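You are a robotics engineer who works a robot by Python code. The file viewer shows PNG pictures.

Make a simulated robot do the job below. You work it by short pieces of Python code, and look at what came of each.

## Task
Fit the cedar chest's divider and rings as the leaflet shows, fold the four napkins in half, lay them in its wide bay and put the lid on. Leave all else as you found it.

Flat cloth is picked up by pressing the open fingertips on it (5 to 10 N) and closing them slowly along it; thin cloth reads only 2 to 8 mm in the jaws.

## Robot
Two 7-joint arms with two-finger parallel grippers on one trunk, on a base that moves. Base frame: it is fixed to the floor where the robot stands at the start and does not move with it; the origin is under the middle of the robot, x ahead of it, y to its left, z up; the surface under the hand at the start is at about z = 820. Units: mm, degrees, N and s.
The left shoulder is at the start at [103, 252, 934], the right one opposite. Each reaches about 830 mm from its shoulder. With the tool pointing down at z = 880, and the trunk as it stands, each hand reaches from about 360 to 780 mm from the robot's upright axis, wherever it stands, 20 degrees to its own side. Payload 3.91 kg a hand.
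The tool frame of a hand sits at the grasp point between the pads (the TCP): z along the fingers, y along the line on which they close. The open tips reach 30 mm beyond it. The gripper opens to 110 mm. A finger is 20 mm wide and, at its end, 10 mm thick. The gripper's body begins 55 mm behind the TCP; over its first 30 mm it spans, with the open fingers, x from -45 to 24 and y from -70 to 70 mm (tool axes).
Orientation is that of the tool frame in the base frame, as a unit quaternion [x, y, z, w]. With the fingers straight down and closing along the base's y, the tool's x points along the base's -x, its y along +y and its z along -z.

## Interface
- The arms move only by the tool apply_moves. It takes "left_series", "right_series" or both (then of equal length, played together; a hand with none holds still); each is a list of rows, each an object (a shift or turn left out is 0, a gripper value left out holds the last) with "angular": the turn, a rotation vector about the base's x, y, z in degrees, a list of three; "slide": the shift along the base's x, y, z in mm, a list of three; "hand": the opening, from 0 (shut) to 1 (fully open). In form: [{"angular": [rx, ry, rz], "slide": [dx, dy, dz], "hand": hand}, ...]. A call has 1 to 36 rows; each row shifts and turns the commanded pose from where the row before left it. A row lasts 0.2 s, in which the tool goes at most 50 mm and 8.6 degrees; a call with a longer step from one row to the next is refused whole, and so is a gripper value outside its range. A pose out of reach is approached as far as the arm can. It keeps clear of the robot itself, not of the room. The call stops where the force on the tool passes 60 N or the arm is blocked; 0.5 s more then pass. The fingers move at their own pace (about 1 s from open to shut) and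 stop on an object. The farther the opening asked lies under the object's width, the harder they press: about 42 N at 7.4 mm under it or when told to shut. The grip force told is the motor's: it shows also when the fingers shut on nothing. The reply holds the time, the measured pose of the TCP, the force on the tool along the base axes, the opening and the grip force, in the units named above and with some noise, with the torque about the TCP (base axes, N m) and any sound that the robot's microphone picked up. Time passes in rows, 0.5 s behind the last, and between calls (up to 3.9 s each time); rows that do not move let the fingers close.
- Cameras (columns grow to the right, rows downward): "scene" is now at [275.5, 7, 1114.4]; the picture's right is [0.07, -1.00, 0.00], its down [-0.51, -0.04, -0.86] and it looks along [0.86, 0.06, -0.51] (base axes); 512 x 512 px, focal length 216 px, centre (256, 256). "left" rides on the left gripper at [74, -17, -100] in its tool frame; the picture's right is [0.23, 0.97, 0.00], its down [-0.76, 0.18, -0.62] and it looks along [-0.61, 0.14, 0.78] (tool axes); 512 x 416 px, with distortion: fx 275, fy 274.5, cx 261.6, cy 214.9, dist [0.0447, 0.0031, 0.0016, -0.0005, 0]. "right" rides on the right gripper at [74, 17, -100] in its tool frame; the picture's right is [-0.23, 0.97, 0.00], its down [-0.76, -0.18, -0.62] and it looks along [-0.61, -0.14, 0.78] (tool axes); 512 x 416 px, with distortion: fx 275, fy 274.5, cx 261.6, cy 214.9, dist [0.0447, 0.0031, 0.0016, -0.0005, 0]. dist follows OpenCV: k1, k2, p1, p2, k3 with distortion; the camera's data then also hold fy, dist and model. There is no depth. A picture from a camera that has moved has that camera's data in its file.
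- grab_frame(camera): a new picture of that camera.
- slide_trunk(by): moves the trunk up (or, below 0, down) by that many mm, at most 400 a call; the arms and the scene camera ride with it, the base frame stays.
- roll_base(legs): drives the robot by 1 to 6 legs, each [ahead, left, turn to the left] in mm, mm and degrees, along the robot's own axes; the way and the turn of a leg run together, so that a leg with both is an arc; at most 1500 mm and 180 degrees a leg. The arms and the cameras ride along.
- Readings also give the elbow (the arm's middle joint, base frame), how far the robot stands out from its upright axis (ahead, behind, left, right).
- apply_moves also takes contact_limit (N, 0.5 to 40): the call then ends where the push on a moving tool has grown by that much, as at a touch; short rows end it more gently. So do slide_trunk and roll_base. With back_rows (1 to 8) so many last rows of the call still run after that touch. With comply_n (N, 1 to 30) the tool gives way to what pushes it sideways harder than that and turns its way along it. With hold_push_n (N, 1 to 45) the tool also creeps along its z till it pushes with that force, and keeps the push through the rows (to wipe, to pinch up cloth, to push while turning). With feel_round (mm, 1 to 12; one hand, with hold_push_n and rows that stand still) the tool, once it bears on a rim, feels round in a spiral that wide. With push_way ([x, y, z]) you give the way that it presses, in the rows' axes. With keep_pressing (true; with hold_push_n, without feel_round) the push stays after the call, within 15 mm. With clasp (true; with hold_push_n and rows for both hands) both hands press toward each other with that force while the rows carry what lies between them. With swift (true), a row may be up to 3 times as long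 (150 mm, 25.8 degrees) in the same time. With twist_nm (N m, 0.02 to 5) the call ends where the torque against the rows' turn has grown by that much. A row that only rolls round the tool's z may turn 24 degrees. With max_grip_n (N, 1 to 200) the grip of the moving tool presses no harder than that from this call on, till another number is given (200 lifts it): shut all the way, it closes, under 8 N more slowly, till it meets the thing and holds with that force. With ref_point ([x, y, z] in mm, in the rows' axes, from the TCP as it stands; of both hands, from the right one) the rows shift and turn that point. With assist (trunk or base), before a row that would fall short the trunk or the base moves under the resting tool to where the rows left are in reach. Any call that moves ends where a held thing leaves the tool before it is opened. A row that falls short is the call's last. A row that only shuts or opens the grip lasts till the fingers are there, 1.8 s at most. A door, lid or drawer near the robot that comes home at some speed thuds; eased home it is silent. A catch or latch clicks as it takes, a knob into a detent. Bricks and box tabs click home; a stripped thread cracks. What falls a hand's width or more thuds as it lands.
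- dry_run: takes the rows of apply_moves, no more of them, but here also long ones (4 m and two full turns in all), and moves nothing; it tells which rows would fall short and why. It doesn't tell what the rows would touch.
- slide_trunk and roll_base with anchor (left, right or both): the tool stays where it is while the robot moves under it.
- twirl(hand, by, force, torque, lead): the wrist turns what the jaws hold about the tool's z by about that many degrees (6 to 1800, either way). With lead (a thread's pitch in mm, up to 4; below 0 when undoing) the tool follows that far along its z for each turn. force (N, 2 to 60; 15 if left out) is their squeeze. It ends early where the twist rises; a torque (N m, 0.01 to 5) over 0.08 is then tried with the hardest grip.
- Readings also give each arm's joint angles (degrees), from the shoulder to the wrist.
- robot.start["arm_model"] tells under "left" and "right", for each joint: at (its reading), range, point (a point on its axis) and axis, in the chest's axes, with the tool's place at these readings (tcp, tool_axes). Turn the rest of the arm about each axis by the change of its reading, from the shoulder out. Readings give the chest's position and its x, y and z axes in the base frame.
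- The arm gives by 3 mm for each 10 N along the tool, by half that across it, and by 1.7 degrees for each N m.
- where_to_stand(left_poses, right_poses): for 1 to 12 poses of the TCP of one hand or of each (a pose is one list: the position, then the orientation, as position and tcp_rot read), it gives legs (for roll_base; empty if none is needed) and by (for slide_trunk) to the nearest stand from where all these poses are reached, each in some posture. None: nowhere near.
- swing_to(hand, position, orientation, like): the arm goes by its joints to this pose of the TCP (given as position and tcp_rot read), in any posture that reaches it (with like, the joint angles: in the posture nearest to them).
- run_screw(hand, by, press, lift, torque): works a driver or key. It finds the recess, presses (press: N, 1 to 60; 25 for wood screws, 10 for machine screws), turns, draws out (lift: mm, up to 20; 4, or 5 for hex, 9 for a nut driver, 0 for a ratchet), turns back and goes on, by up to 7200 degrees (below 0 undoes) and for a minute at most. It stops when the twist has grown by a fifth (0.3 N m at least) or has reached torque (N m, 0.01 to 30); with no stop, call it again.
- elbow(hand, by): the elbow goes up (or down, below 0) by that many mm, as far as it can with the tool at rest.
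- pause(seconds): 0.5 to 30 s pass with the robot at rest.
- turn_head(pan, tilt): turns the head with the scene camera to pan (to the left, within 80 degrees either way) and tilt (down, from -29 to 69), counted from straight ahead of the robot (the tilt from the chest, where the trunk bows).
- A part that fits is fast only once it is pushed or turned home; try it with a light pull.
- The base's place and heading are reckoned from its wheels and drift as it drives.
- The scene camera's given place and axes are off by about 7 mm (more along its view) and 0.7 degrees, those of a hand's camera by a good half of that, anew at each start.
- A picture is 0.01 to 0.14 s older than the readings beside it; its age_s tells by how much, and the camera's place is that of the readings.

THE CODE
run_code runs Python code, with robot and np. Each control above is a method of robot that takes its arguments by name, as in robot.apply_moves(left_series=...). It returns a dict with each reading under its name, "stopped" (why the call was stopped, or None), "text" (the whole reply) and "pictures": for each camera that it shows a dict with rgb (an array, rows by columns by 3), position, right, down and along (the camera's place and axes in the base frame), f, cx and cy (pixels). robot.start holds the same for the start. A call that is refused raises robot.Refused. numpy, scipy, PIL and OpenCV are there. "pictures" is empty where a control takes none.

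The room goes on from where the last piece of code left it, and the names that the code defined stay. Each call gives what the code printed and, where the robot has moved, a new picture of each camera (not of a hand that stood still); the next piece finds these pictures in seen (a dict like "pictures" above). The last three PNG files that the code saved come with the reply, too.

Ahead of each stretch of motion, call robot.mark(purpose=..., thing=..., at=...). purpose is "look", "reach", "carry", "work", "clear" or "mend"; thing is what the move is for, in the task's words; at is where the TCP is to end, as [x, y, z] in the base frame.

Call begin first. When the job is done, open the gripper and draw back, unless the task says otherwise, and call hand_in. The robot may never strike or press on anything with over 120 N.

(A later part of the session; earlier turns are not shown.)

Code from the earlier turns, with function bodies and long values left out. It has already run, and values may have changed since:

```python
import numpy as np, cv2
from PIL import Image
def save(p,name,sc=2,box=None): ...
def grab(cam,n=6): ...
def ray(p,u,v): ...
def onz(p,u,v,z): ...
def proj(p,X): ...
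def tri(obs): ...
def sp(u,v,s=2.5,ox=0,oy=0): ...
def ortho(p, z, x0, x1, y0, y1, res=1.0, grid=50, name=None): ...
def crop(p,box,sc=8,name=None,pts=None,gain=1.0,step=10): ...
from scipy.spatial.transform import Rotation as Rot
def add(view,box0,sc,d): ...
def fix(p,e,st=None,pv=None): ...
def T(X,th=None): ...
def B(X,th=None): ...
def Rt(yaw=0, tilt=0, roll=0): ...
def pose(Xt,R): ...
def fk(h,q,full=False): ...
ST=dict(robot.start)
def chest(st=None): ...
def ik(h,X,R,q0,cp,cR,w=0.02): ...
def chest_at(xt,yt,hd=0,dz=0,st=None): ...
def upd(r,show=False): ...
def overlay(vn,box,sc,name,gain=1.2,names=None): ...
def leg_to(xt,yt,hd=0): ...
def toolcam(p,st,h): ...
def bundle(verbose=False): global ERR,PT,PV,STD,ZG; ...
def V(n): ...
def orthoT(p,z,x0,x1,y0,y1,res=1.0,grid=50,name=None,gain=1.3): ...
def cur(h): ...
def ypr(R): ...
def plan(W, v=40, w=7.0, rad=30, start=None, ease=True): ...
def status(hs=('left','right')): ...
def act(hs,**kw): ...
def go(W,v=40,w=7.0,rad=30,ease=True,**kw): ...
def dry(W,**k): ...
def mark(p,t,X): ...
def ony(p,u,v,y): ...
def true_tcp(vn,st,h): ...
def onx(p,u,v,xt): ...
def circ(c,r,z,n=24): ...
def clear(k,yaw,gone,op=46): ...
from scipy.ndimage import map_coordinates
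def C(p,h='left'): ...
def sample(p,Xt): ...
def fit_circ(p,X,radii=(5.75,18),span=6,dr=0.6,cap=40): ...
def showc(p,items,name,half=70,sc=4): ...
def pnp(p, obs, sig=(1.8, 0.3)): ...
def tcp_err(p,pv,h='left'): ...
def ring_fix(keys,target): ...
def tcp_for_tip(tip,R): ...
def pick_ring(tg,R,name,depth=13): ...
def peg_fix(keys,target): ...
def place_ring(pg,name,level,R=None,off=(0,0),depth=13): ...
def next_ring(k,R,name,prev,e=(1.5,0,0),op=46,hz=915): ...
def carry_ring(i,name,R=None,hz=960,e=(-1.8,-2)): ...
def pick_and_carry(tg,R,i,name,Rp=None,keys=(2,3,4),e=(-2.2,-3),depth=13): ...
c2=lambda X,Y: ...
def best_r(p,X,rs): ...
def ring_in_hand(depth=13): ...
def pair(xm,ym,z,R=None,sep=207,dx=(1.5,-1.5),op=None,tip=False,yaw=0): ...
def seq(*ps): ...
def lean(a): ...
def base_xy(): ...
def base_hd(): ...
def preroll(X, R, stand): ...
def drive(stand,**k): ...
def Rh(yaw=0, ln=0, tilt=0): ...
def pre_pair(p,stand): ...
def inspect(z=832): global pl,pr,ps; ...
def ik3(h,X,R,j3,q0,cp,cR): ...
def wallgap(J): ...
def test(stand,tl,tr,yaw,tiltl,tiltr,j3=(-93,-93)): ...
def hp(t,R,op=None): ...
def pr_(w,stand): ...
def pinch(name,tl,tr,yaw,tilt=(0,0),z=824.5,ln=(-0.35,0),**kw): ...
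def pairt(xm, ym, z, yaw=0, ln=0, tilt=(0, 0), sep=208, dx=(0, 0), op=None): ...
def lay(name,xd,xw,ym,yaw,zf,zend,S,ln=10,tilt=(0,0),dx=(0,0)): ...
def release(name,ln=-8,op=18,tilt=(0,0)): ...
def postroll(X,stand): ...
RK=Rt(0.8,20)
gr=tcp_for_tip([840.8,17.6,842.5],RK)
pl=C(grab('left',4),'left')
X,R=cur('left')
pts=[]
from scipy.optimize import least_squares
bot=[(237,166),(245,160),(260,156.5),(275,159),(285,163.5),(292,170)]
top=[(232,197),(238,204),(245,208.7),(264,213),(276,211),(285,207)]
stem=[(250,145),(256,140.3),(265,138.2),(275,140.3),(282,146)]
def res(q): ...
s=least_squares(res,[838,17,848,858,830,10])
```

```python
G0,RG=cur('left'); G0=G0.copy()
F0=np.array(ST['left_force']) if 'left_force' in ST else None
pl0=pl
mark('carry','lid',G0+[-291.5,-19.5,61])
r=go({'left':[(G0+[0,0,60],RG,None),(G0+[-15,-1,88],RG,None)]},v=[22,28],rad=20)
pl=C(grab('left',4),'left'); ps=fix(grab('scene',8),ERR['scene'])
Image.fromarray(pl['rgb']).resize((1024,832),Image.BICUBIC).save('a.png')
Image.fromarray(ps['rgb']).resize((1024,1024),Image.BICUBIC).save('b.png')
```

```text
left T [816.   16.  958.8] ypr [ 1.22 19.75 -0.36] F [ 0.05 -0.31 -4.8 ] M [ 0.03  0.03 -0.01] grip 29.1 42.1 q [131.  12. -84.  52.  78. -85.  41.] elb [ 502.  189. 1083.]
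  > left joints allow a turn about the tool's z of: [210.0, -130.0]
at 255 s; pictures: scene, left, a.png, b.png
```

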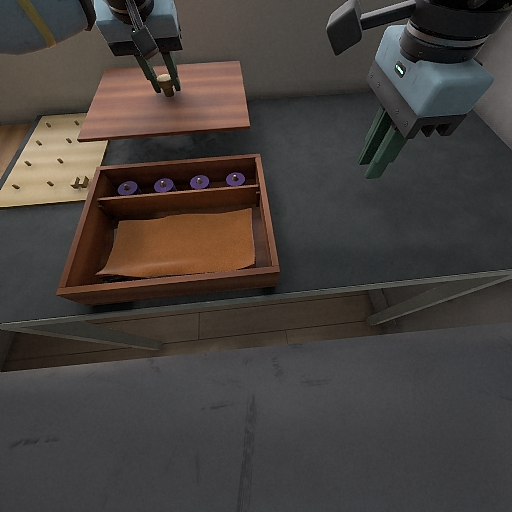

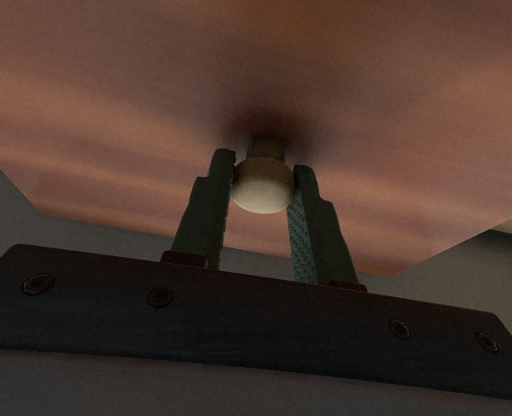

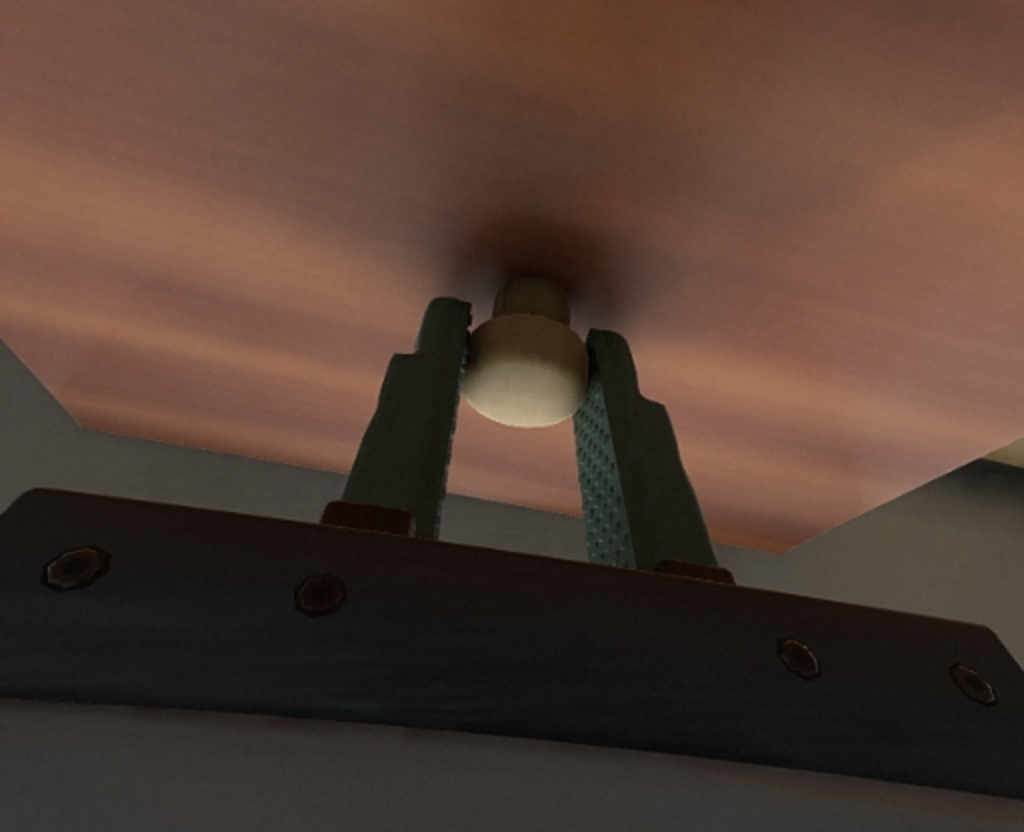

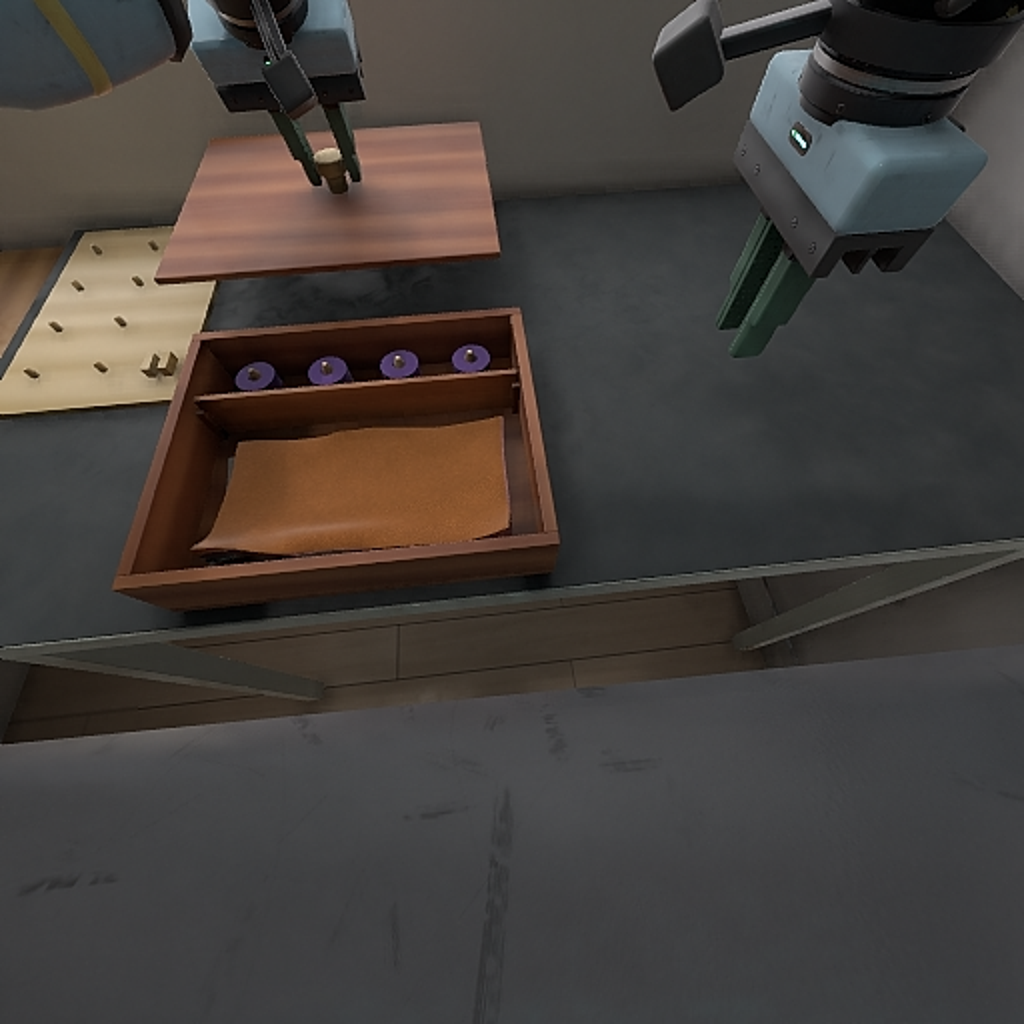

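```python
psA=fix(grab('scene',16),ERR['scene'])
crop(psA,(70,110,170,150),10,'a.png',gain=1.8)
crop(psA,(180,105,280,165),10,'b.png',gain=1.8)
crop(psA,(50,145,290,315),4,'c.png',gain=1.6)
print(T(psA['position']))
```

```text
[ 306.23 -114.12 1164.57]
at 255 s; pictures: a.png, b.png, c.png
```

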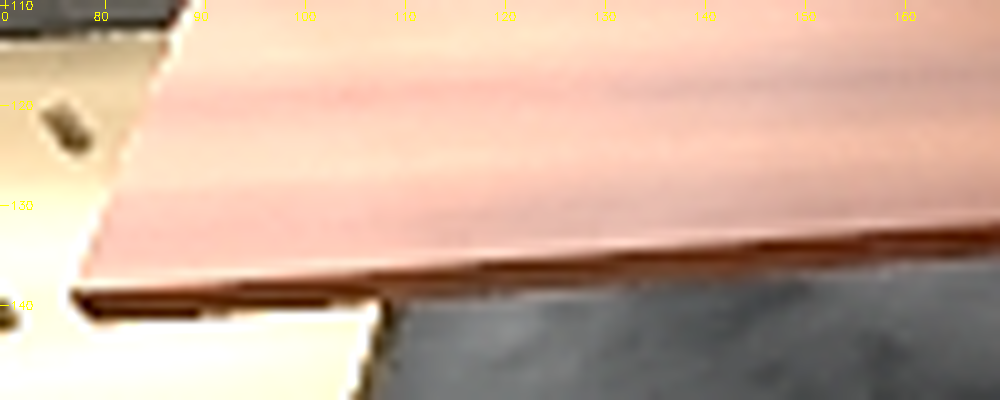

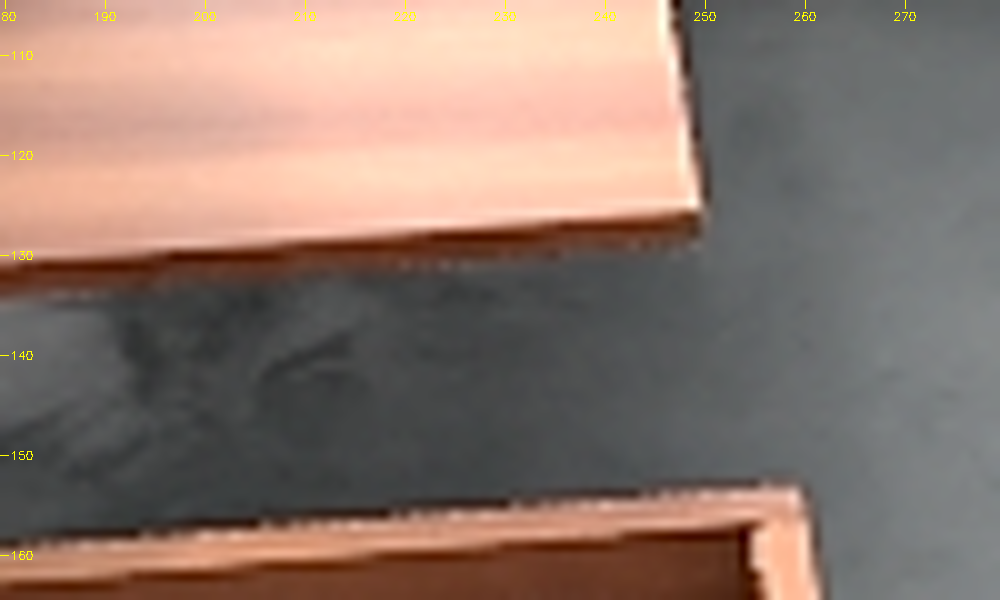

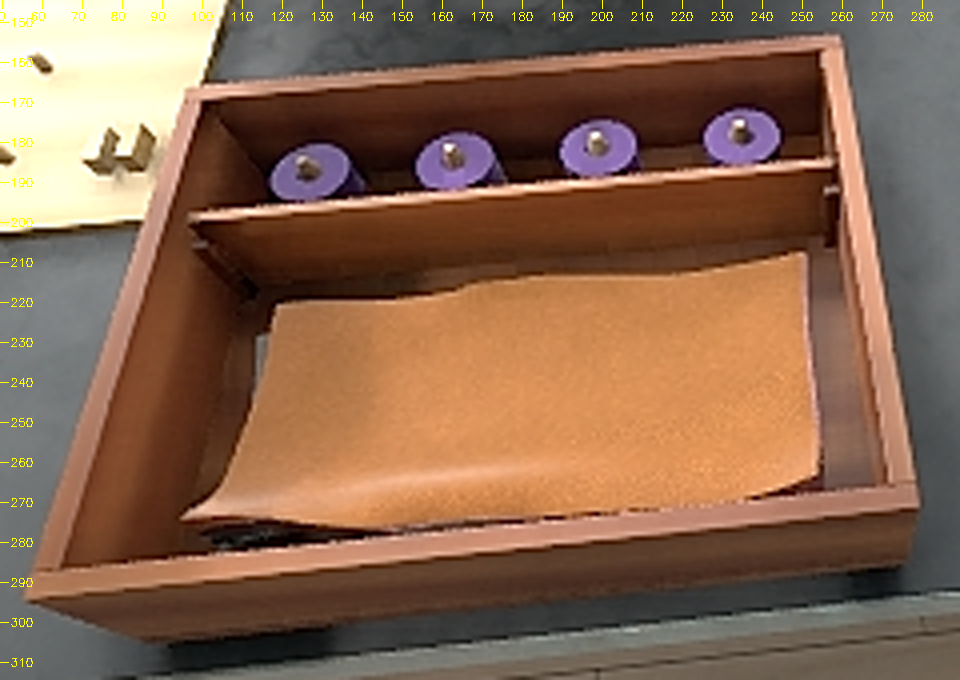

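```python
def edge_pts(p,A,Bb,n=40,span=4,step=0.1,t0=0.06,t1=0.94):
    # A,Bb: T-frame ends; returns pixel points of the strongest edge near the line
    a,b=proj(p,[B(A),B(Bb)]);d=(b-a)/np.linalg.norm(b-a);nr=np.array([-d[1],d[0]])
    im=p['rgb'].astype(float);out=[];s=np.arange(-span,span+1e-6,step)
    for t in np.linspace(t0,t1,n):
        c=a+(b-a)*t
        prof=0
        for k in(-1,0,1):
            P=c+k*d+s[:,None]*nr
            prof=prof+np.stack([map_coordinates(im[...,j],[P[:,1],P[:,0]],order=3,mode='nearest',prefilter=False) for j in range(3)],1)
        g=np.linalg.norm(np.gradient(prof,axis=0),axis=1);i=np.argmax(g)
        out.append(c+s[i]*nr)
    return np.array(out)
def rect(c,yaw,L=252,W=312,pitch=0,roll=0):
    Rr=Rot.from_euler('ZYX',[yaw,pitch,roll],degrees=True)
    return np.array(c)+Rr.apply([[-L/2,W/2,0],[-L/2,-W/2,0],[L/2,-W/2,0],[L/2,W/2,0]])
def show_edges(p,K,z,span=2.0):
    E=[]
    for i,nm in enumerate(['near','right','far','left']):
        e=edge_pts(p,K[i],K[(i+1)%4],span=span);E.append(e)
        w=np.array([T(onz(p,u,v,z)) for u,v in e])
        ax,ay=(1,0) if i%2==0 else (0,1)
        m=np.ones(len(w),bool)
        for _ in range(3):
            cf=np.polyfit(w[m,ax],w[m,ay],1);rs=w[:,ay]-np.polyval(cf,w[:,ax]);m=np.abs(rs)<max(0.3,2*np.std(rs[m]))
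        mid=K.mean(0)[ax]
        print(nm,'at',round(np.polyval(cf,mid),2),'yaw',round(np.degrees(cf[0])*(-1 if i%2==0 else 1),2),'sd',round(np.std(rs[m]),2),m.sum())
        E[-1]=e[m]
    return E
Kc=rect([546.5,-1,878],0)
Ec=show_edges(psA,Kc,878)
Kl=rect([823,17.5,916],0.4)
El=show_edges(psA,Kl,916,2.0)
crop(psA,(50,50,290,315),4,'c.png',gain=1.3,pts=np.vstack([e[::3] for e in Ec+El]))
```

```text
near at 420.89 yaw 0.22 sd 0.2 40
right at -156.66 yaw 0.3 sd 0.15 39
far at 672.33 yaw 0.29 sd 0.35 39
left at 155.1 yaw 0.19 sd 0.13 34
near at 699.5 yaw 0.44 sd 0.32 36
right at -139.5 yaw 0.65 sd 0.21 37
far at 949.92 yaw 0.81 sd 0.93 35
left at 172.44 yaw 0.4 sd 0.22 38
at 255 s; pictures: c.png
```

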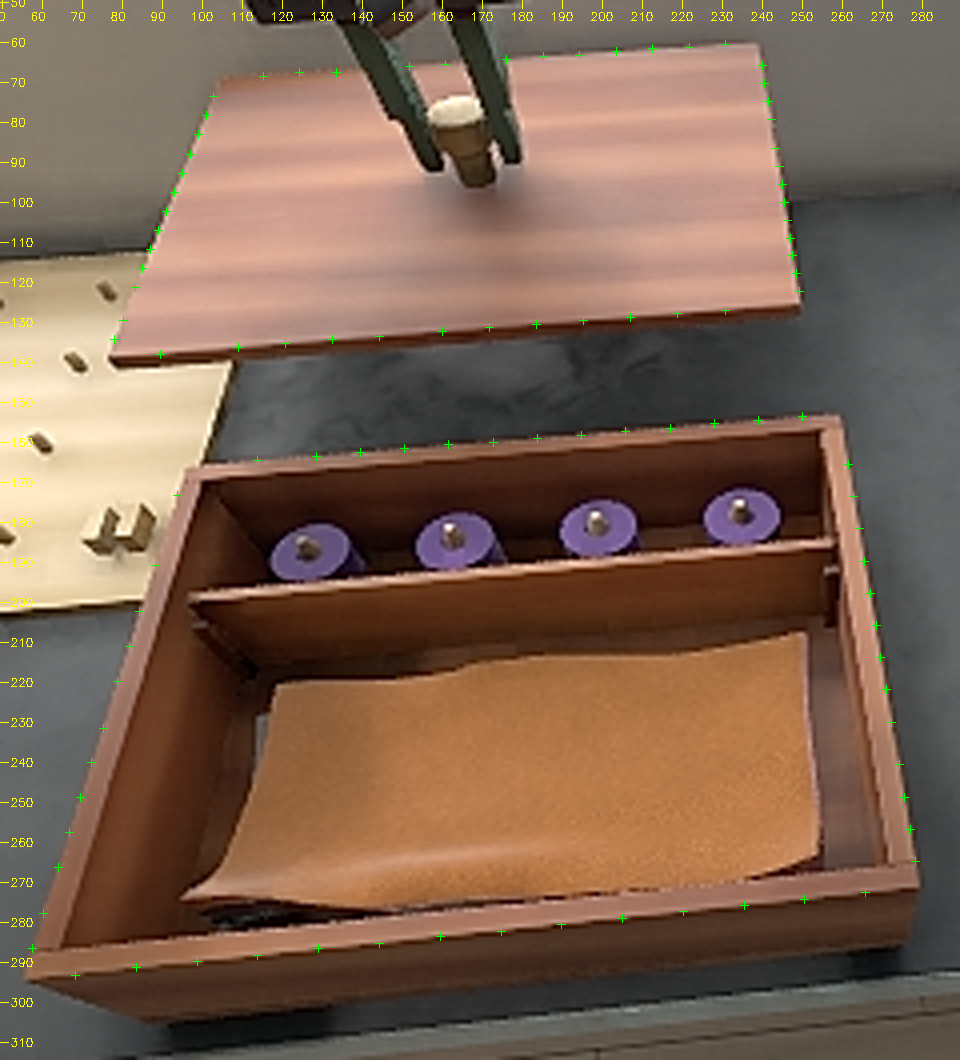

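```python
X,R=cur('left')
RL=Rot.from_euler('z',-0.3,degrees=True)*R
H=X+[-278,-17.3,0]
mark('carry','lid',H+[0,0,-32])
r=go({'left':[(H,RL,None),(H+[0,0,-16],RL,None)]},v=[35,12],rad=20)
psB=fix(grab('scene',16),ERR['scene']); pl=C(grab('left',4),'left')
Image.fromarray(psB['rgb']).resize((1024,1024),Image.BICUBIC).save('b.png')
```

```text
left T [538.52  -1.37 942.6 ] ypr [ 0.86 19.86 -0.31] F [-0.3   0.05 -4.8 ] M [-0.   -0.01 -0.02] grip 29.1 42.4 q [132.  33. -81. 125.  83. -98.  93.] elb [ 467.  305. 1079.]
  > left joints allow a turn about the tool's z of: [260.0, -80.0]
at 257 s; pictures: scene, left, b.png
```

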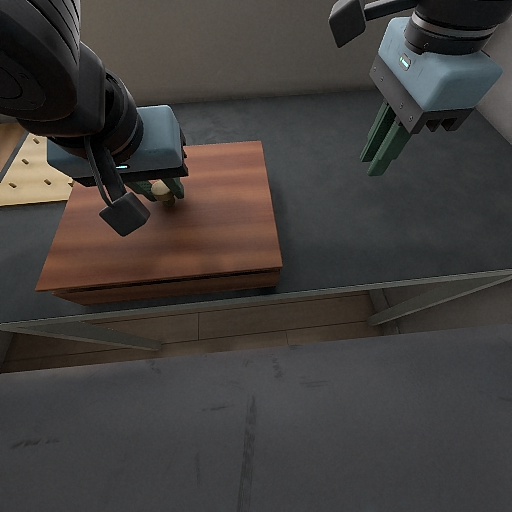

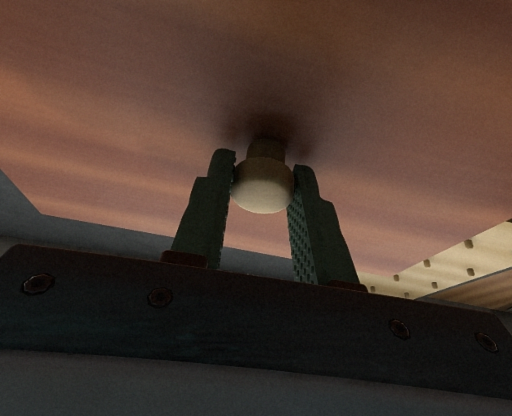

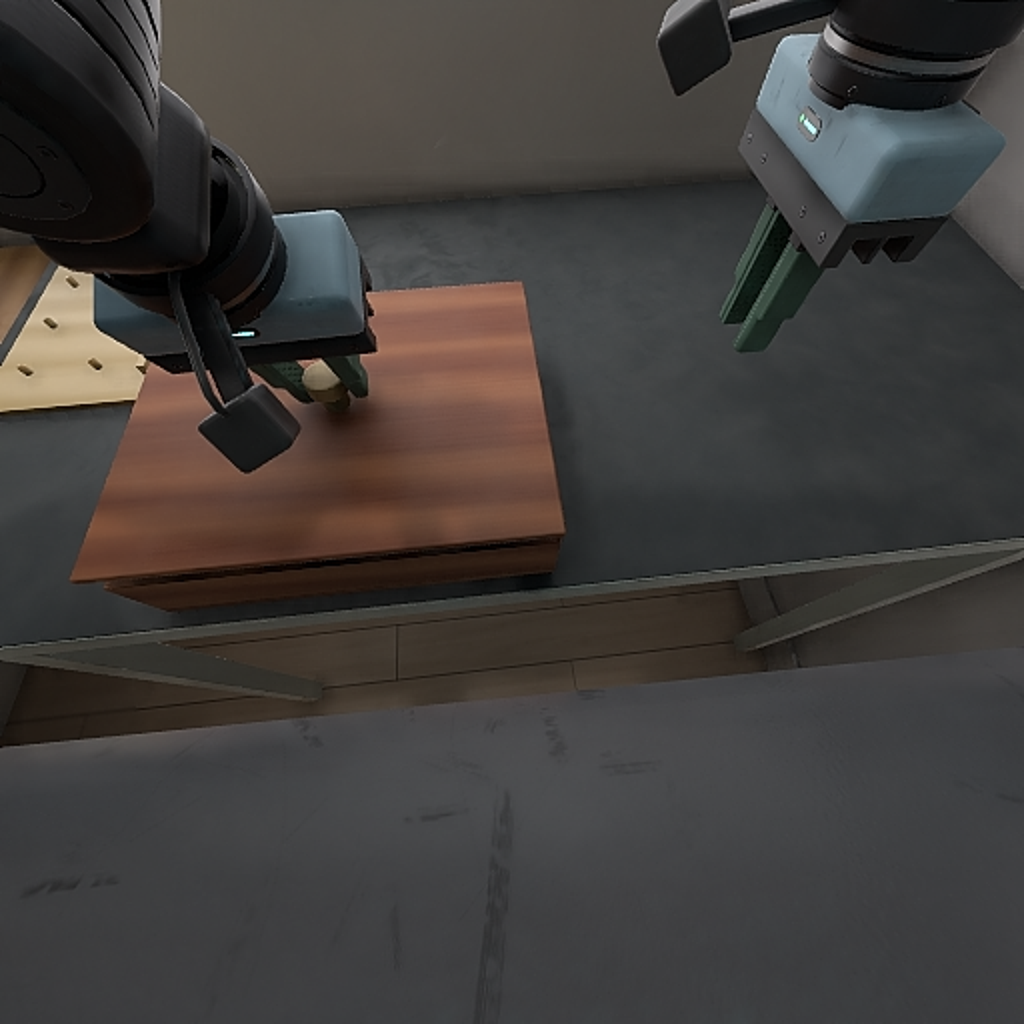

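```python
print(T(psA['position']),T(psB['position']))
Kl=rect([546.6,-0.8,900],0.25)
Kc=rect([546.6,-0.8,878],0.25,251.4,311.8)
crop(psB,(25,260,125,315),10,'a.png',gain=2.0,pts=proj(psB,[B(k) for k in np.vstack([Kl,Kc])]))
crop(psB,(200,240,300,300),10,'b.png',gain=2.0,pts=proj(psB,[B(k) for k in np.vstack([Kl,Kc])]))
crop(psB,(25,130,300,315),4,'c.png',gain=1.6,pts=proj(psB,[B(k) for k in np.vstack([Kl,Kc])]))
```

```text
[ 306.23 -114.12 1164.57] [ 307.53 -114.22 1158.67]
at 257 s; pictures: a.png, b.png, c.png
```

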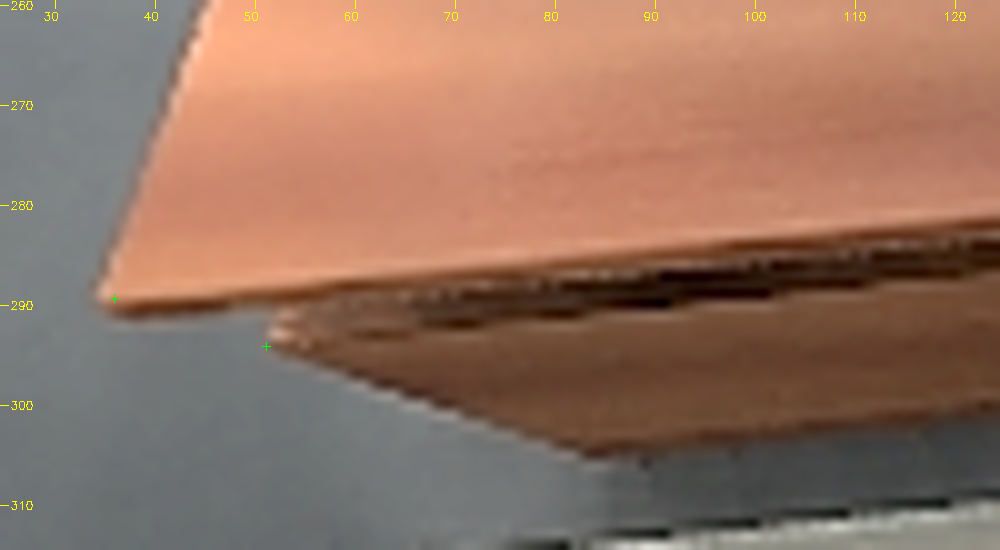

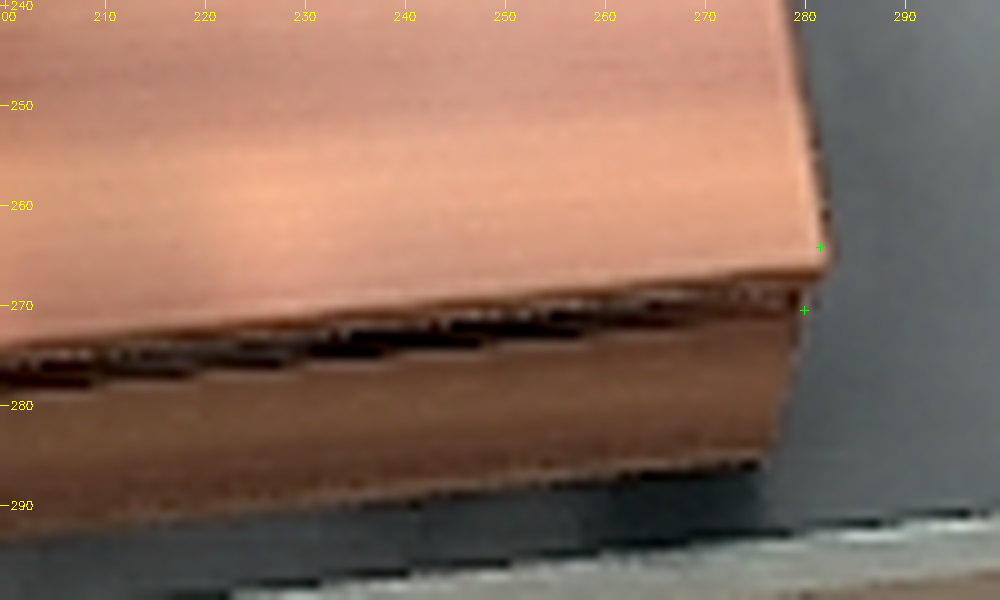

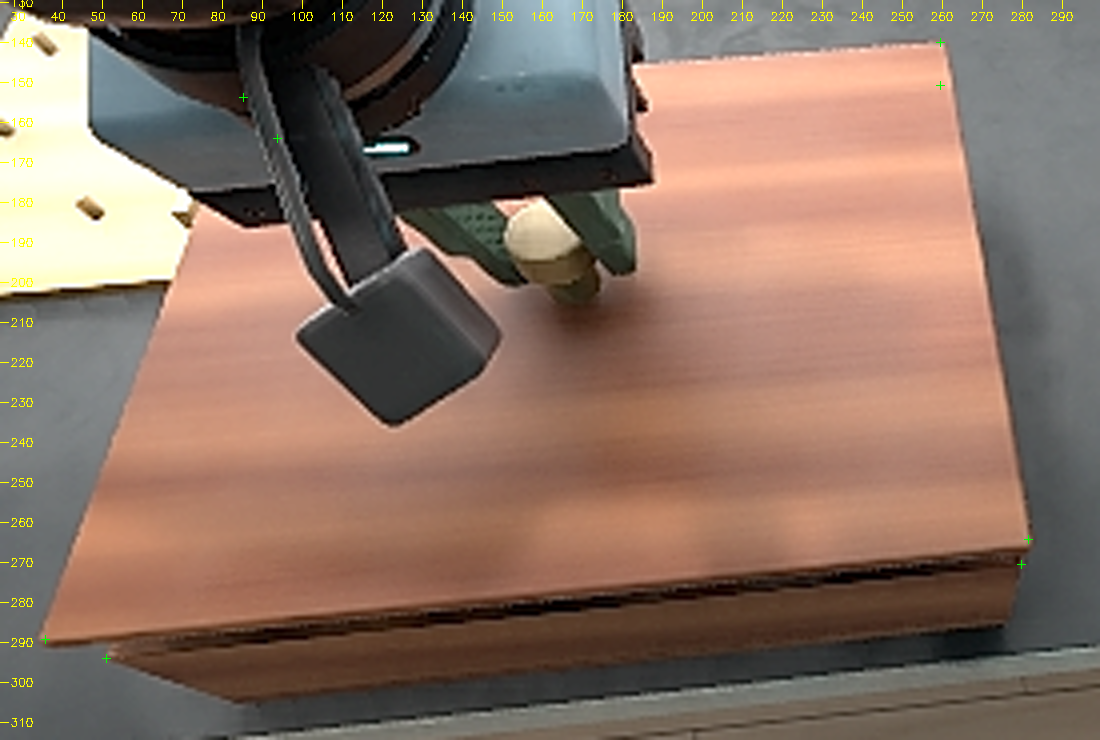

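```python
def lid_edges(p,K,tr=((0.04,0.96),(0.04,0.96),(0.04,0.40),(0.30,0.96)),span=3):
    return [edge_pts(p,K[i],K[(i+1)%4],span=span,t0=tr[i][0],t1=tr[i][1]) for i in range(4)]
def fit_rect(p,E,q0,L=251.4,W=311.8,free=(0,1,2,3,4,5)):
    q0=np.array(q0,float);free=list(free)
    def res(v):
        q=q0.copy();q[free]=v
        K=proj(p,[B(k) for k in rect(q[:3],q[3],L,W,q[4],q[5])]);o=[]
        for i in range(4):
            a,b=K[i],K[(i+1)%4];d=(b-a)/np.linalg.norm(b-a);o+=list((E[i]-a)@np.array([-d[1],d[0]]))
        return np.array(o)
    s=least_squares(res,q0[free],loss='soft_l1',f_scale=0.3);q=q0.copy();q[free]=s.x
    return q,np.median(np.abs(s.fun))
EB=lid_edges(psB,rect([545.5,-0.8,901],0.4))
print('lid B 6dof',[np.round(a,2) for a in fit_rect(psB,EB,[546,-1,900,0.3,0,0])])
print('lid B level',[np.round(a,2) for a in fit_rect(psB,EB,[546,-1,900,0.3,0,0],free=(0,1,2,3))])
print('chest A 6dof',[np.round(a,2) for a in fit_rect(psA,Ec,[546,-1,878,0.3,0,0])])
print('chest A level',[np.round(a,2) for a in fit_rect(psA,Ec,[546,-1,878,0.3,0,0],free=(0,1,2,3))])
print('lid A 6dof',[np.round(a,2) for a in fit_rect(psA,El,[824,16,916,0.3,0,0])])
print('lid A level',[np.round(a,2) for a in fit_rect(psA,El,[824,16,916,0.3,0,0],free=(0,1,2,3))])
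crop(psB,(25,130,300,315),4,'c.png',gain=1.6,pts=np.vstack([e[::2] for e in EB]))
# consistency of the two camera places: chest's bottom near edge, table's edge
for p in(psA,psB):
    for A_,B_,z in(([421,150,817.5],[421,-150,817.5],817.5),):
        e=edge_pts(p,A_,B_,span=2.5);w=np.array([T(onz(p,u,v,z)) for u,v in e]);print(np.polyfit(w[:,1],w[:,0],1).round(4))
    for A_,B_ in(([421,155,820],[421,155,872]),([421,-156.5,820],[421,-156.5,872])):
        e=edge_pts(p,A_,B_,span=2.5,n=12);w=np.array([T(onx(p,u,v,421)) if True else 0 for u,v in e]);print(np.median(w,0).round(2))
```

```text
lid B 6dof [array([543.9 ,  -1.61, 902.57,   0.  ,  -0.21,   0.06]), np.float64(0.09)]
lid B level [array([543.77,  -1.62, 902.67,   0.06,   0.  ,   0.  ]), np.float64(0.11)]
chest A 6dof [array([546.54,  -0.77, 878.08,   0.25,   0.02,  -0.02]), np.float64(0.09)]
chest A level [array([546.57,  -0.78, 878.04,   0.25,   0.  ,   0.  ]), np.float64(0.09)]
lid A 6dof [array([824.46,  16.38, 916.18,   0.56,   0.12,  -0.01]), np.float64(0.09)]
lid A level [array([824.86,  16.43, 916.07,   0.53,   0.  ,   0.  ]), np.float64(0.09)]
[ -0.   420.98]
[440.15  90.22 845.67]
[ 391.8  -219.95  847.28]
[  0.01 421.35]
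[440.18  90.38 845.52]
[ 391.78 -220.02  847.18]
at 257 s; pictures: c.png
```

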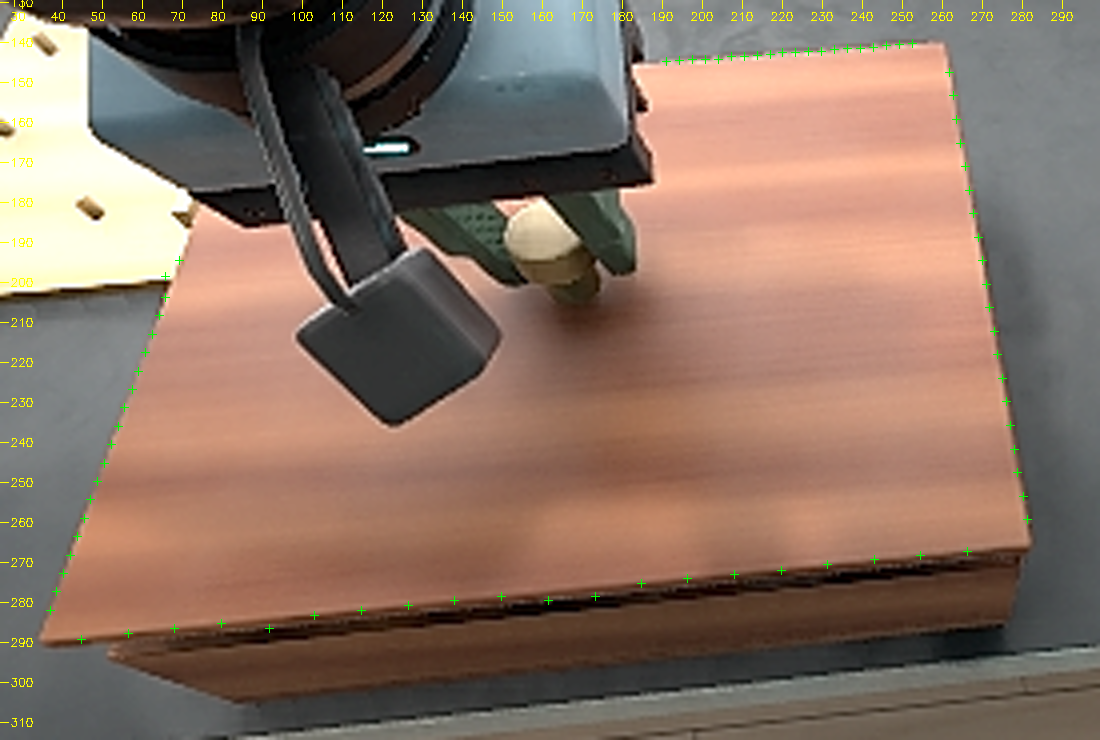

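```python
for k,v in list(globals().items()):
    if isinstance(v,dict) and 'rgb' in v and 'position' in v:
        print(k,'hand' if 'dist' in v else 'scene',T(v['position']).round(1),v['rgb'].shape)
print(T(pl0['position']))
```

```text
v hand [ 384.9  345.2 1172.4] (416, 512, 3)
p scene [ 307.5 -114.2 1158.7] (512, 512, 3)
S1 scene [ 253.5   35.5 1123.9] (512, 512, 3)
S0 scene [ 273.3  -35.5 1114.4] (512, 512, 3)
L0 hand [ 384.9  345.2 1172.4] (416, 512, 3)
S2 scene [ 245.4  -94.  1110.2] (512, 512, 3)
S3 scene [ 240.3  -43.3 1065.7] (512, 512, 3)
S4 scene [ 209.6  -38.4 1170.4] (512, 512, 3)
L1 hand [ 385.   345.3 1271.5] (416, 512, 3)
R1 hand [ 386.   -53.5 1184.4] (416, 512, 3)
S5 scene [ 431.1  -16.6 1170.4] (512, 512, 3)
L2 hand [ 547.4  389.  1271.8] (416, 512, 3)
R2 hand [ 607.2   -4.9 1184.9] (416, 512, 3)
L3 hand [ 732.2  204.8 1075.3] (416, 512, 3)
L4 hand [731.2 206.1 971.7] (416, 512, 3)
L5 hand [ 584.    70.7 1041.3] (416, 512, 3)
S6 scene [ 430.9  -16.6 1170.7] (512, 512, 3)
S7 scene [ 429.7  -16.5 1171.6] (512, 512, 3)
L6 hand [583.7  71.5 972.3] (416, 512, 3)
S8 scene [ 429.1  -16.5 1171.7] (512, 512, 3)
L7 hand [583.1  70.7 963.9] (416, 512, 3)
S9 scene [ 430.7  -16.5 1171.3] (512, 512, 3)
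LR7 hand [ 796.6  317.9 1008.7] (416, 512, 3)
ph hand [ 536.5 -117.6 1015.2] (416, 512, 3)
pl hand [ 439.3  -18.8 1006.1] (416, 512, 3)
pr hand [ 506.8  -19.8 1051.6] (416, 512, 3)
ps scene [ 306.2 -114.1 1164.6] (512, 512, 3)
RB hand [ 607.4  -33.4 1112.1] (416, 512, 3)
LB hand [ 573.8  172.3 1104.7] (416, 512, 3)
pl0 hand [731.8  -1.2 935. ] (416, 512, 3)
psA scene [ 306.2 -114.1 1164.6] (512, 512, 3)
psB scene [ 307.5 -114.2 1158.7] (512, 512, 3)
[731.83  -1.22 935.  ]
at 257 s; pictures: none, as the robot has not moved
```

```python
X,R=cur('left'); XB=X.copy()
RL2=Rot.from_euler('z',0.2,degrees=True)*Rot.from_rotvec(B([0,0.15,0]),degrees=True)*R
P1=X+[1.5,0.5,-7]
mark('carry','lid',P1+[0,0,-11])
r=go({'left':[(P1,RL2,None),(P1+[0,0,-16],RL2,None)]},v=[4,2.5],rad=0,ease=False,contact_limit=6)
print(r['stopped'])
psC=fix(grab('scene',16),ERR['scene'])
crop(psC,(25,260,125,315),10,'a.png',gain=2.0)
crop(psC,(200,240,300,300),10,'b.png',gain=2.0)
X,R=cur('left');print(X-XB)
EC=lid_edges(psC,rect([545.5,-0.8,902.6+X[2]-XB[2]],0.25),span=2)
print('lid C 6dof',[np.round(a,2) for a in fit_rect(psC,EC,[546,-1,886,0.3,0,0])])
```

```text
STOPPED: stopped in row 7 (left hand): the force on the tool changed by as much as was asked; the commanded pose now lies on the row's line, as far along as the tool got
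left T [539.95  -1.29 930.2 ] ypr [ 0.89 19.86 -0.43] F [-0.41 -0.04 -2.7 ] M [-0.04 -0.03 -0.02] grip 29.1 42.5 q [130.  33. -82. 126.  81. -97.  93.] elb [ 469.  305. 1071.]
  > left joints allow a turn about the tool's z of: [260.0, -80.0]
  > stopped in row 7 (left hand): the force on the tool changed by as much as was asked; the commanded pose now lies on the row's line, as far along as the tool got
stopped in row 7 (left hand): the force on the tool changed by as much as was asked; the commanded pose now lies on the row's line, as far along as the tool got
[  1.43   0.08 -12.4 ]
lid C 6dof [array([545.38,  -1.38, 890.1 ,  -0.02,   0.01,  -0.02]), np.float64(0.09)]
at 259 s; pictures: scene, left, a.png, b.png
```

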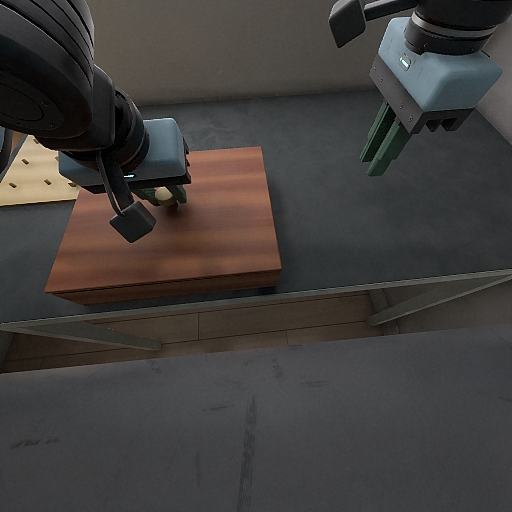

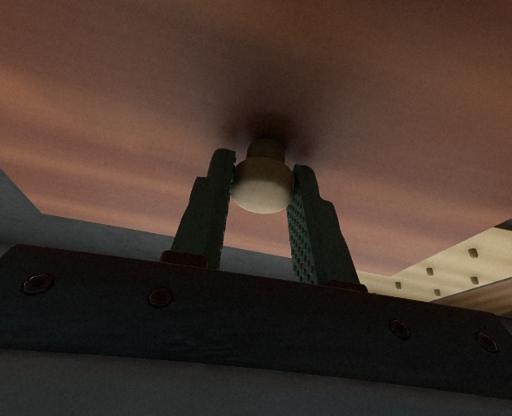

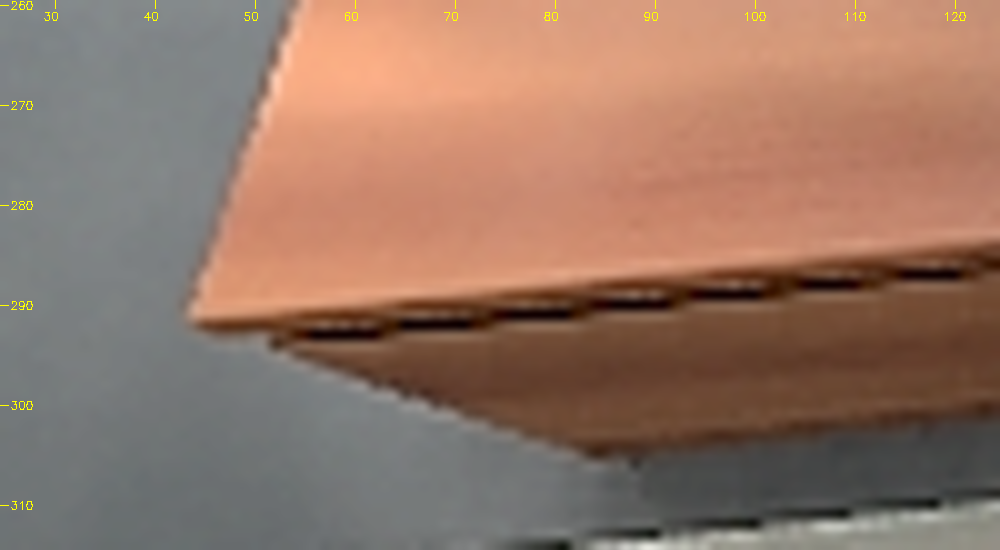

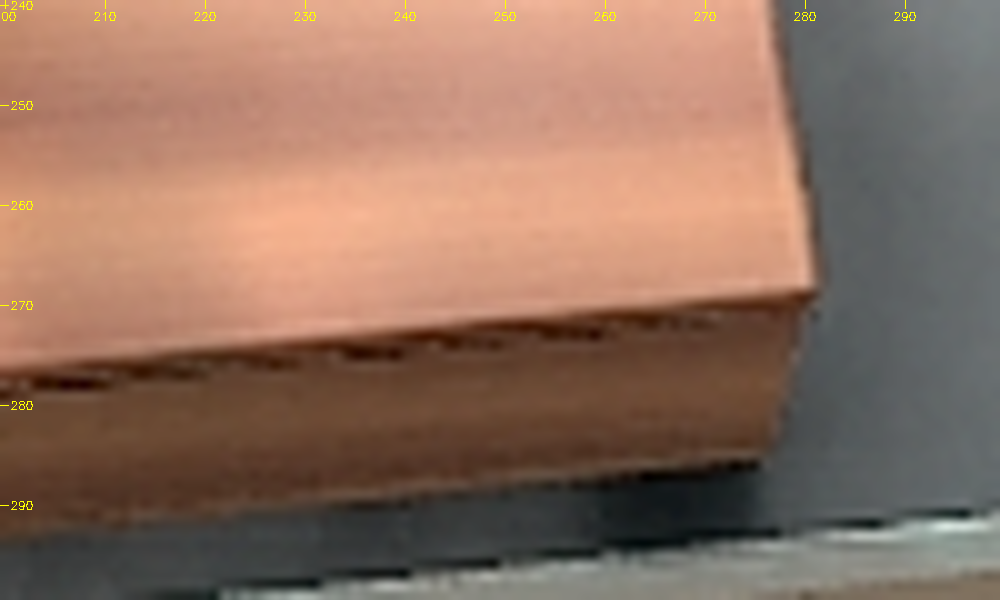

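```python
X,R=cur('left'); XC=X.copy()
RL3=Rot.from_euler('z',0.32,degrees=True)*R
mark('work','lid',X+[1.2,0.7,-6])
r=go({'left':[(X+[0.3,0.2,1.8],R,None),(X+[1.2,0.7,1.8],RL3,None)]},v=1.8,w=0.3,rad=0,ease=False)
psD=fix(grab('scene',16),ERR['scene'])
X,R=cur('left');print(X-XC)
ED=lid_edges(psD,rect([546.5,-0.8,890.1+X[2]-XC[2]],0.25),span=2)
print('lid D 6dof',[np.round(a,2) for a in fit_rect(psD,ED,[546,-1,886,0.3,0,0])])
# check the chest in this very picture: its near wall's two upright edges and its foot
def chest_chk(p):
    e=edge_pts(p,[421,150,817.5],[421,-150,817.5],span=2.5,n=60);w=np.array([T(onz(p,u,v,817.5)) for u,v in e]);cf=np.polyfit(w[:,1],w[:,0],1)
    o=[round(cf[1],2),round(-np.degrees(cf[0]),2)]
    for A_,B_ in(([421,155,820],[421,155,868]),([421,-156.5,820],[421,-156.5,868])):
        e=edge_pts(p,A_,B_,span=2.5,n=20);w=np.array([onx(p,u,v,421) for u,v in e]);o.append(round(np.median(w[:,1]),2))
    return o
for p in(psA,psB,psC,psD): print(T(p['position']).round(2),chest_chk(p))
```

```text
left T [541.13  -0.16 932.1 ] ypr [ 1.3  19.76 -0.14] F [-0.39 -0.55 -5.1 ] M [ 0.05 -0.04  0.01] grip 29.1 42.3 q [130.  33. -82. 125.  81. -97.  93.] elb [ 469.  305. 1072.]
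  > left joints allow a turn about the tool's z of: [260.0, -80.0]
[1.19 1.13 1.9 ]
lid D 6dof [array([546.58,  -0.33, 891.88,   0.53,   0.14,   0.06]), np.float64(0.09)]
[ 306.23 -114.12 1164.57] [np.float64(420.95), np.float64(0.13), np.float64(156.95), np.float64(-156.99)]
[ 307.53 -114.22 1158.67] [np.float64(421.37), np.float64(-0.64), np.float64(157.09), np.float64(-157.12)]
[ 307.45 -114.1  1158.67] [np.float64(421.39), np.float64(-0.6), np.float64(157.13), np.float64(-156.89)]
[ 307.55 -114.12 1158.67] [np.float64(421.2), np.float64(-0.5), np.float64(157.1), np.float64(-156.99)]
at 260 s; pictures: scene
```

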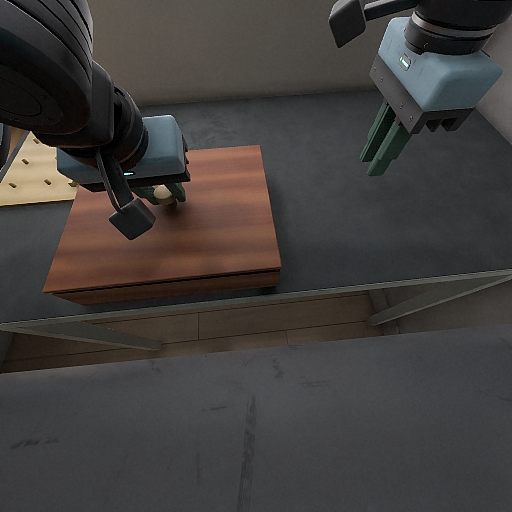

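```python
X,R=cur('left'); XD=X.copy()
RL4=Rot.from_euler('z',-0.2,degrees=True)*R
r=go({'left':[(X+[0,-0.2,-0.8],RL4,None),(X+[0,-0.2,-12],RL4,None)]},v=[1.0,2.0],rad=0,ease=False,contact_limit=8)
psE=fix(grab('scene',16),ERR['scene'])
X,R=cur('left');print(X-XD)
EE=lid_edges(psE,rect([546.5,-0.8,891.9+X[2]-XD[2]],0.25),span=2)
print('lid E 6dof',[np.round(a,2) for a in fit_rect(psE,EE,[546,-1,886,0.3,0,0])])
crop(psE,(25,260,125,315),10,'a.png',gain=2.0)
crop(psE,(200,240,300,300),10,'b.png',gain=2.0);
```

```text
STOPPED: stopped in row 7 (left hand): the force on the tool changed by as much as was asked; the commanded pose now lies on the row's line, as far along as the tool got
left T [541.38  -0.5  924.3 ] ypr [ 0.85 19.85 -0.3 ] F [-0.51 -0.02 -2.5 ] M [-0.04 -0.03 -0.01] grip 29.1 42.1 q [130.  33. -82. 126.  80. -97.  92.] elb [ 469.  305. 1067.]
  > left joints allow a turn about the tool's z of: [260.0, -80.0]
  > stopped in row 7 (left hand): the force on the tool changed by as much as was asked; the commanded pose now lies on the row's line, as far along as the tool got
[ 0.25 -0.34 -7.8 ]
lid E 6dof [array([546.87,  -0.68, 884.19,  -0.02,   0.  ,  -0.01]), np.float64(0.09)]
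at 262 s; pictures: scene, left, a.png, b.png
```

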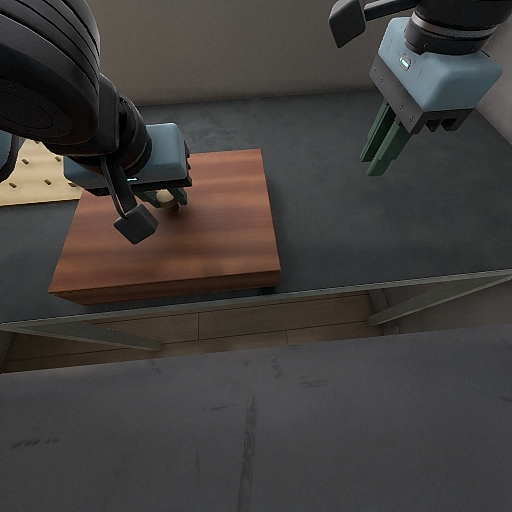

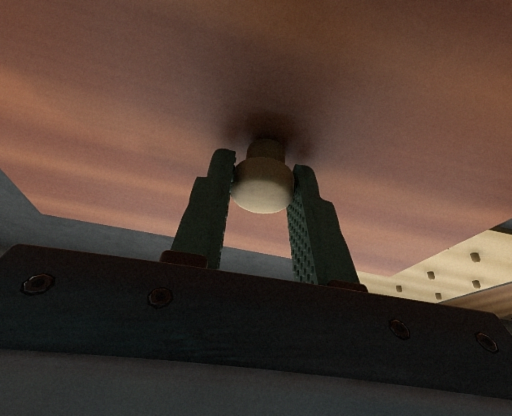

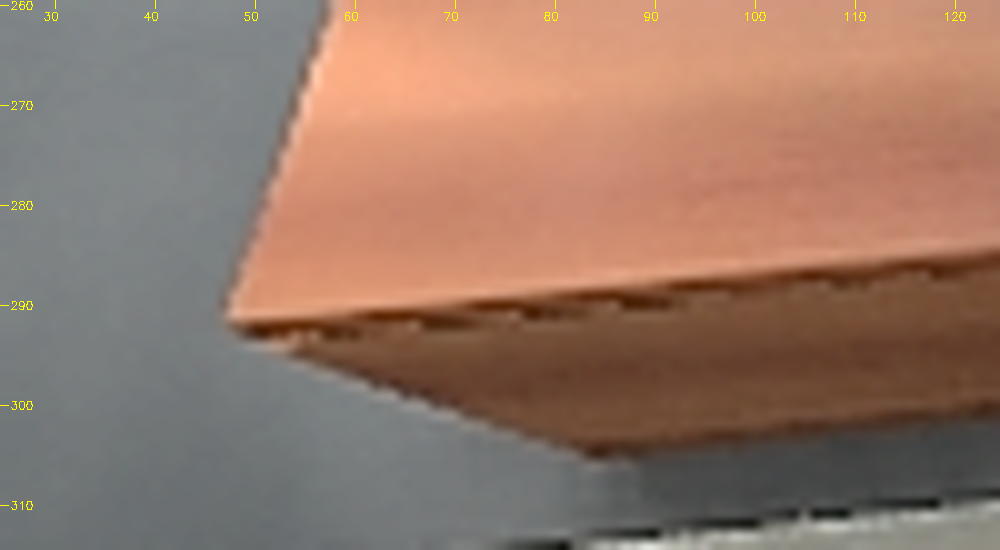

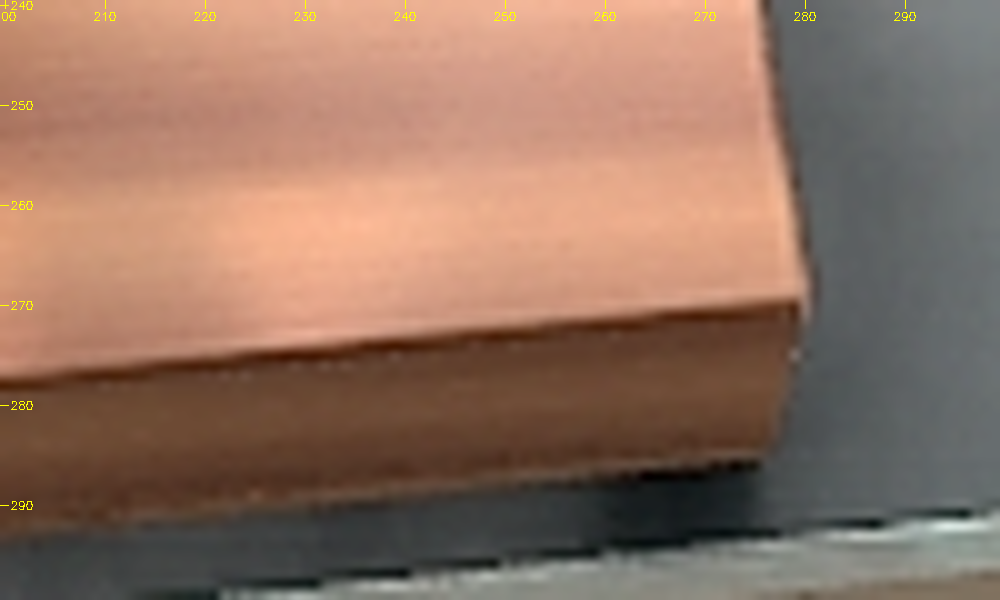

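```python
XE,_=cur('left'); XE=XE.copy()
mark('work','lid',XE)
r=act(['left'],left_series=[{}]*7,hold_push_n=20,push_way=[0,0,-1])
print(r['text'][-600:])
psF=fix(grab('scene',16),ERR['scene'])
X,R=cur('left');print(X-XE)
EF=lid_edges(psF,rect([546.8,-0.7,884.2],0.1),span=2)
print('lid F 6dof',[np.round(a,2) for a in fit_rect(psF,EF,[546,-1,886,0.3,0,0])])
```

```text
left T [541.07  -0.55 924.3 ] ypr [ 0.76 20.54 -0.35] F [ 0.79  1.19 14.3 ] M [ 0.06 -0.15 -0.03] grip 29.1 42.1 q [129.  33. -82. 126.  79. -97.  93.] elb [ 469.  306. 1066.]
  > left_mean force: [1.18, 1.3, 12.58]
  > right_mean force: [-0.07, 0.62, 0.47]
  > left joints allow a turn about the tool's z of: [260.0, -80.0]
t_force: [-0.1, 0.6, 0.6]
right_mean force: [-0.07, 0.62, 0.47]
right_torque: [-0.08, -0.01, -0.01]
right_grip_width: 17.9
right_finger_force: 0.0
right_joint angles: [142.7, 45.6, -89.3, 113.9, -71.9, 97.6, -21.1]
right_elbow: [488.1, -503.0, 1116.0]
left joints allow a turn about the tool's z of: [260.0, -80.0]
trunk travel left (down, up): [-295.0, 220.0]
robot x, y, heading: [105.7, -79.8, 8.1]
stands out: [510.0, 320.0, 480.0, 530.0]
chest position: [166.8, -75.1, 1044.7]
chest axes: [[0.8221, 0.1165, -0.5573], [-0.1403, 0.9901, 0.0], [0.5518, 0.0781, 0.8303]]
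head pan, tilt: [-5.1, 63.7]
[-0.31 -0.05  0.  ]
lid F 6dof [array([546.97,  -0.73, 883.99,  -0.  ,  -0.03,   0.05]), np.float64(0.09)]
at 264 s; pictures: scene
```

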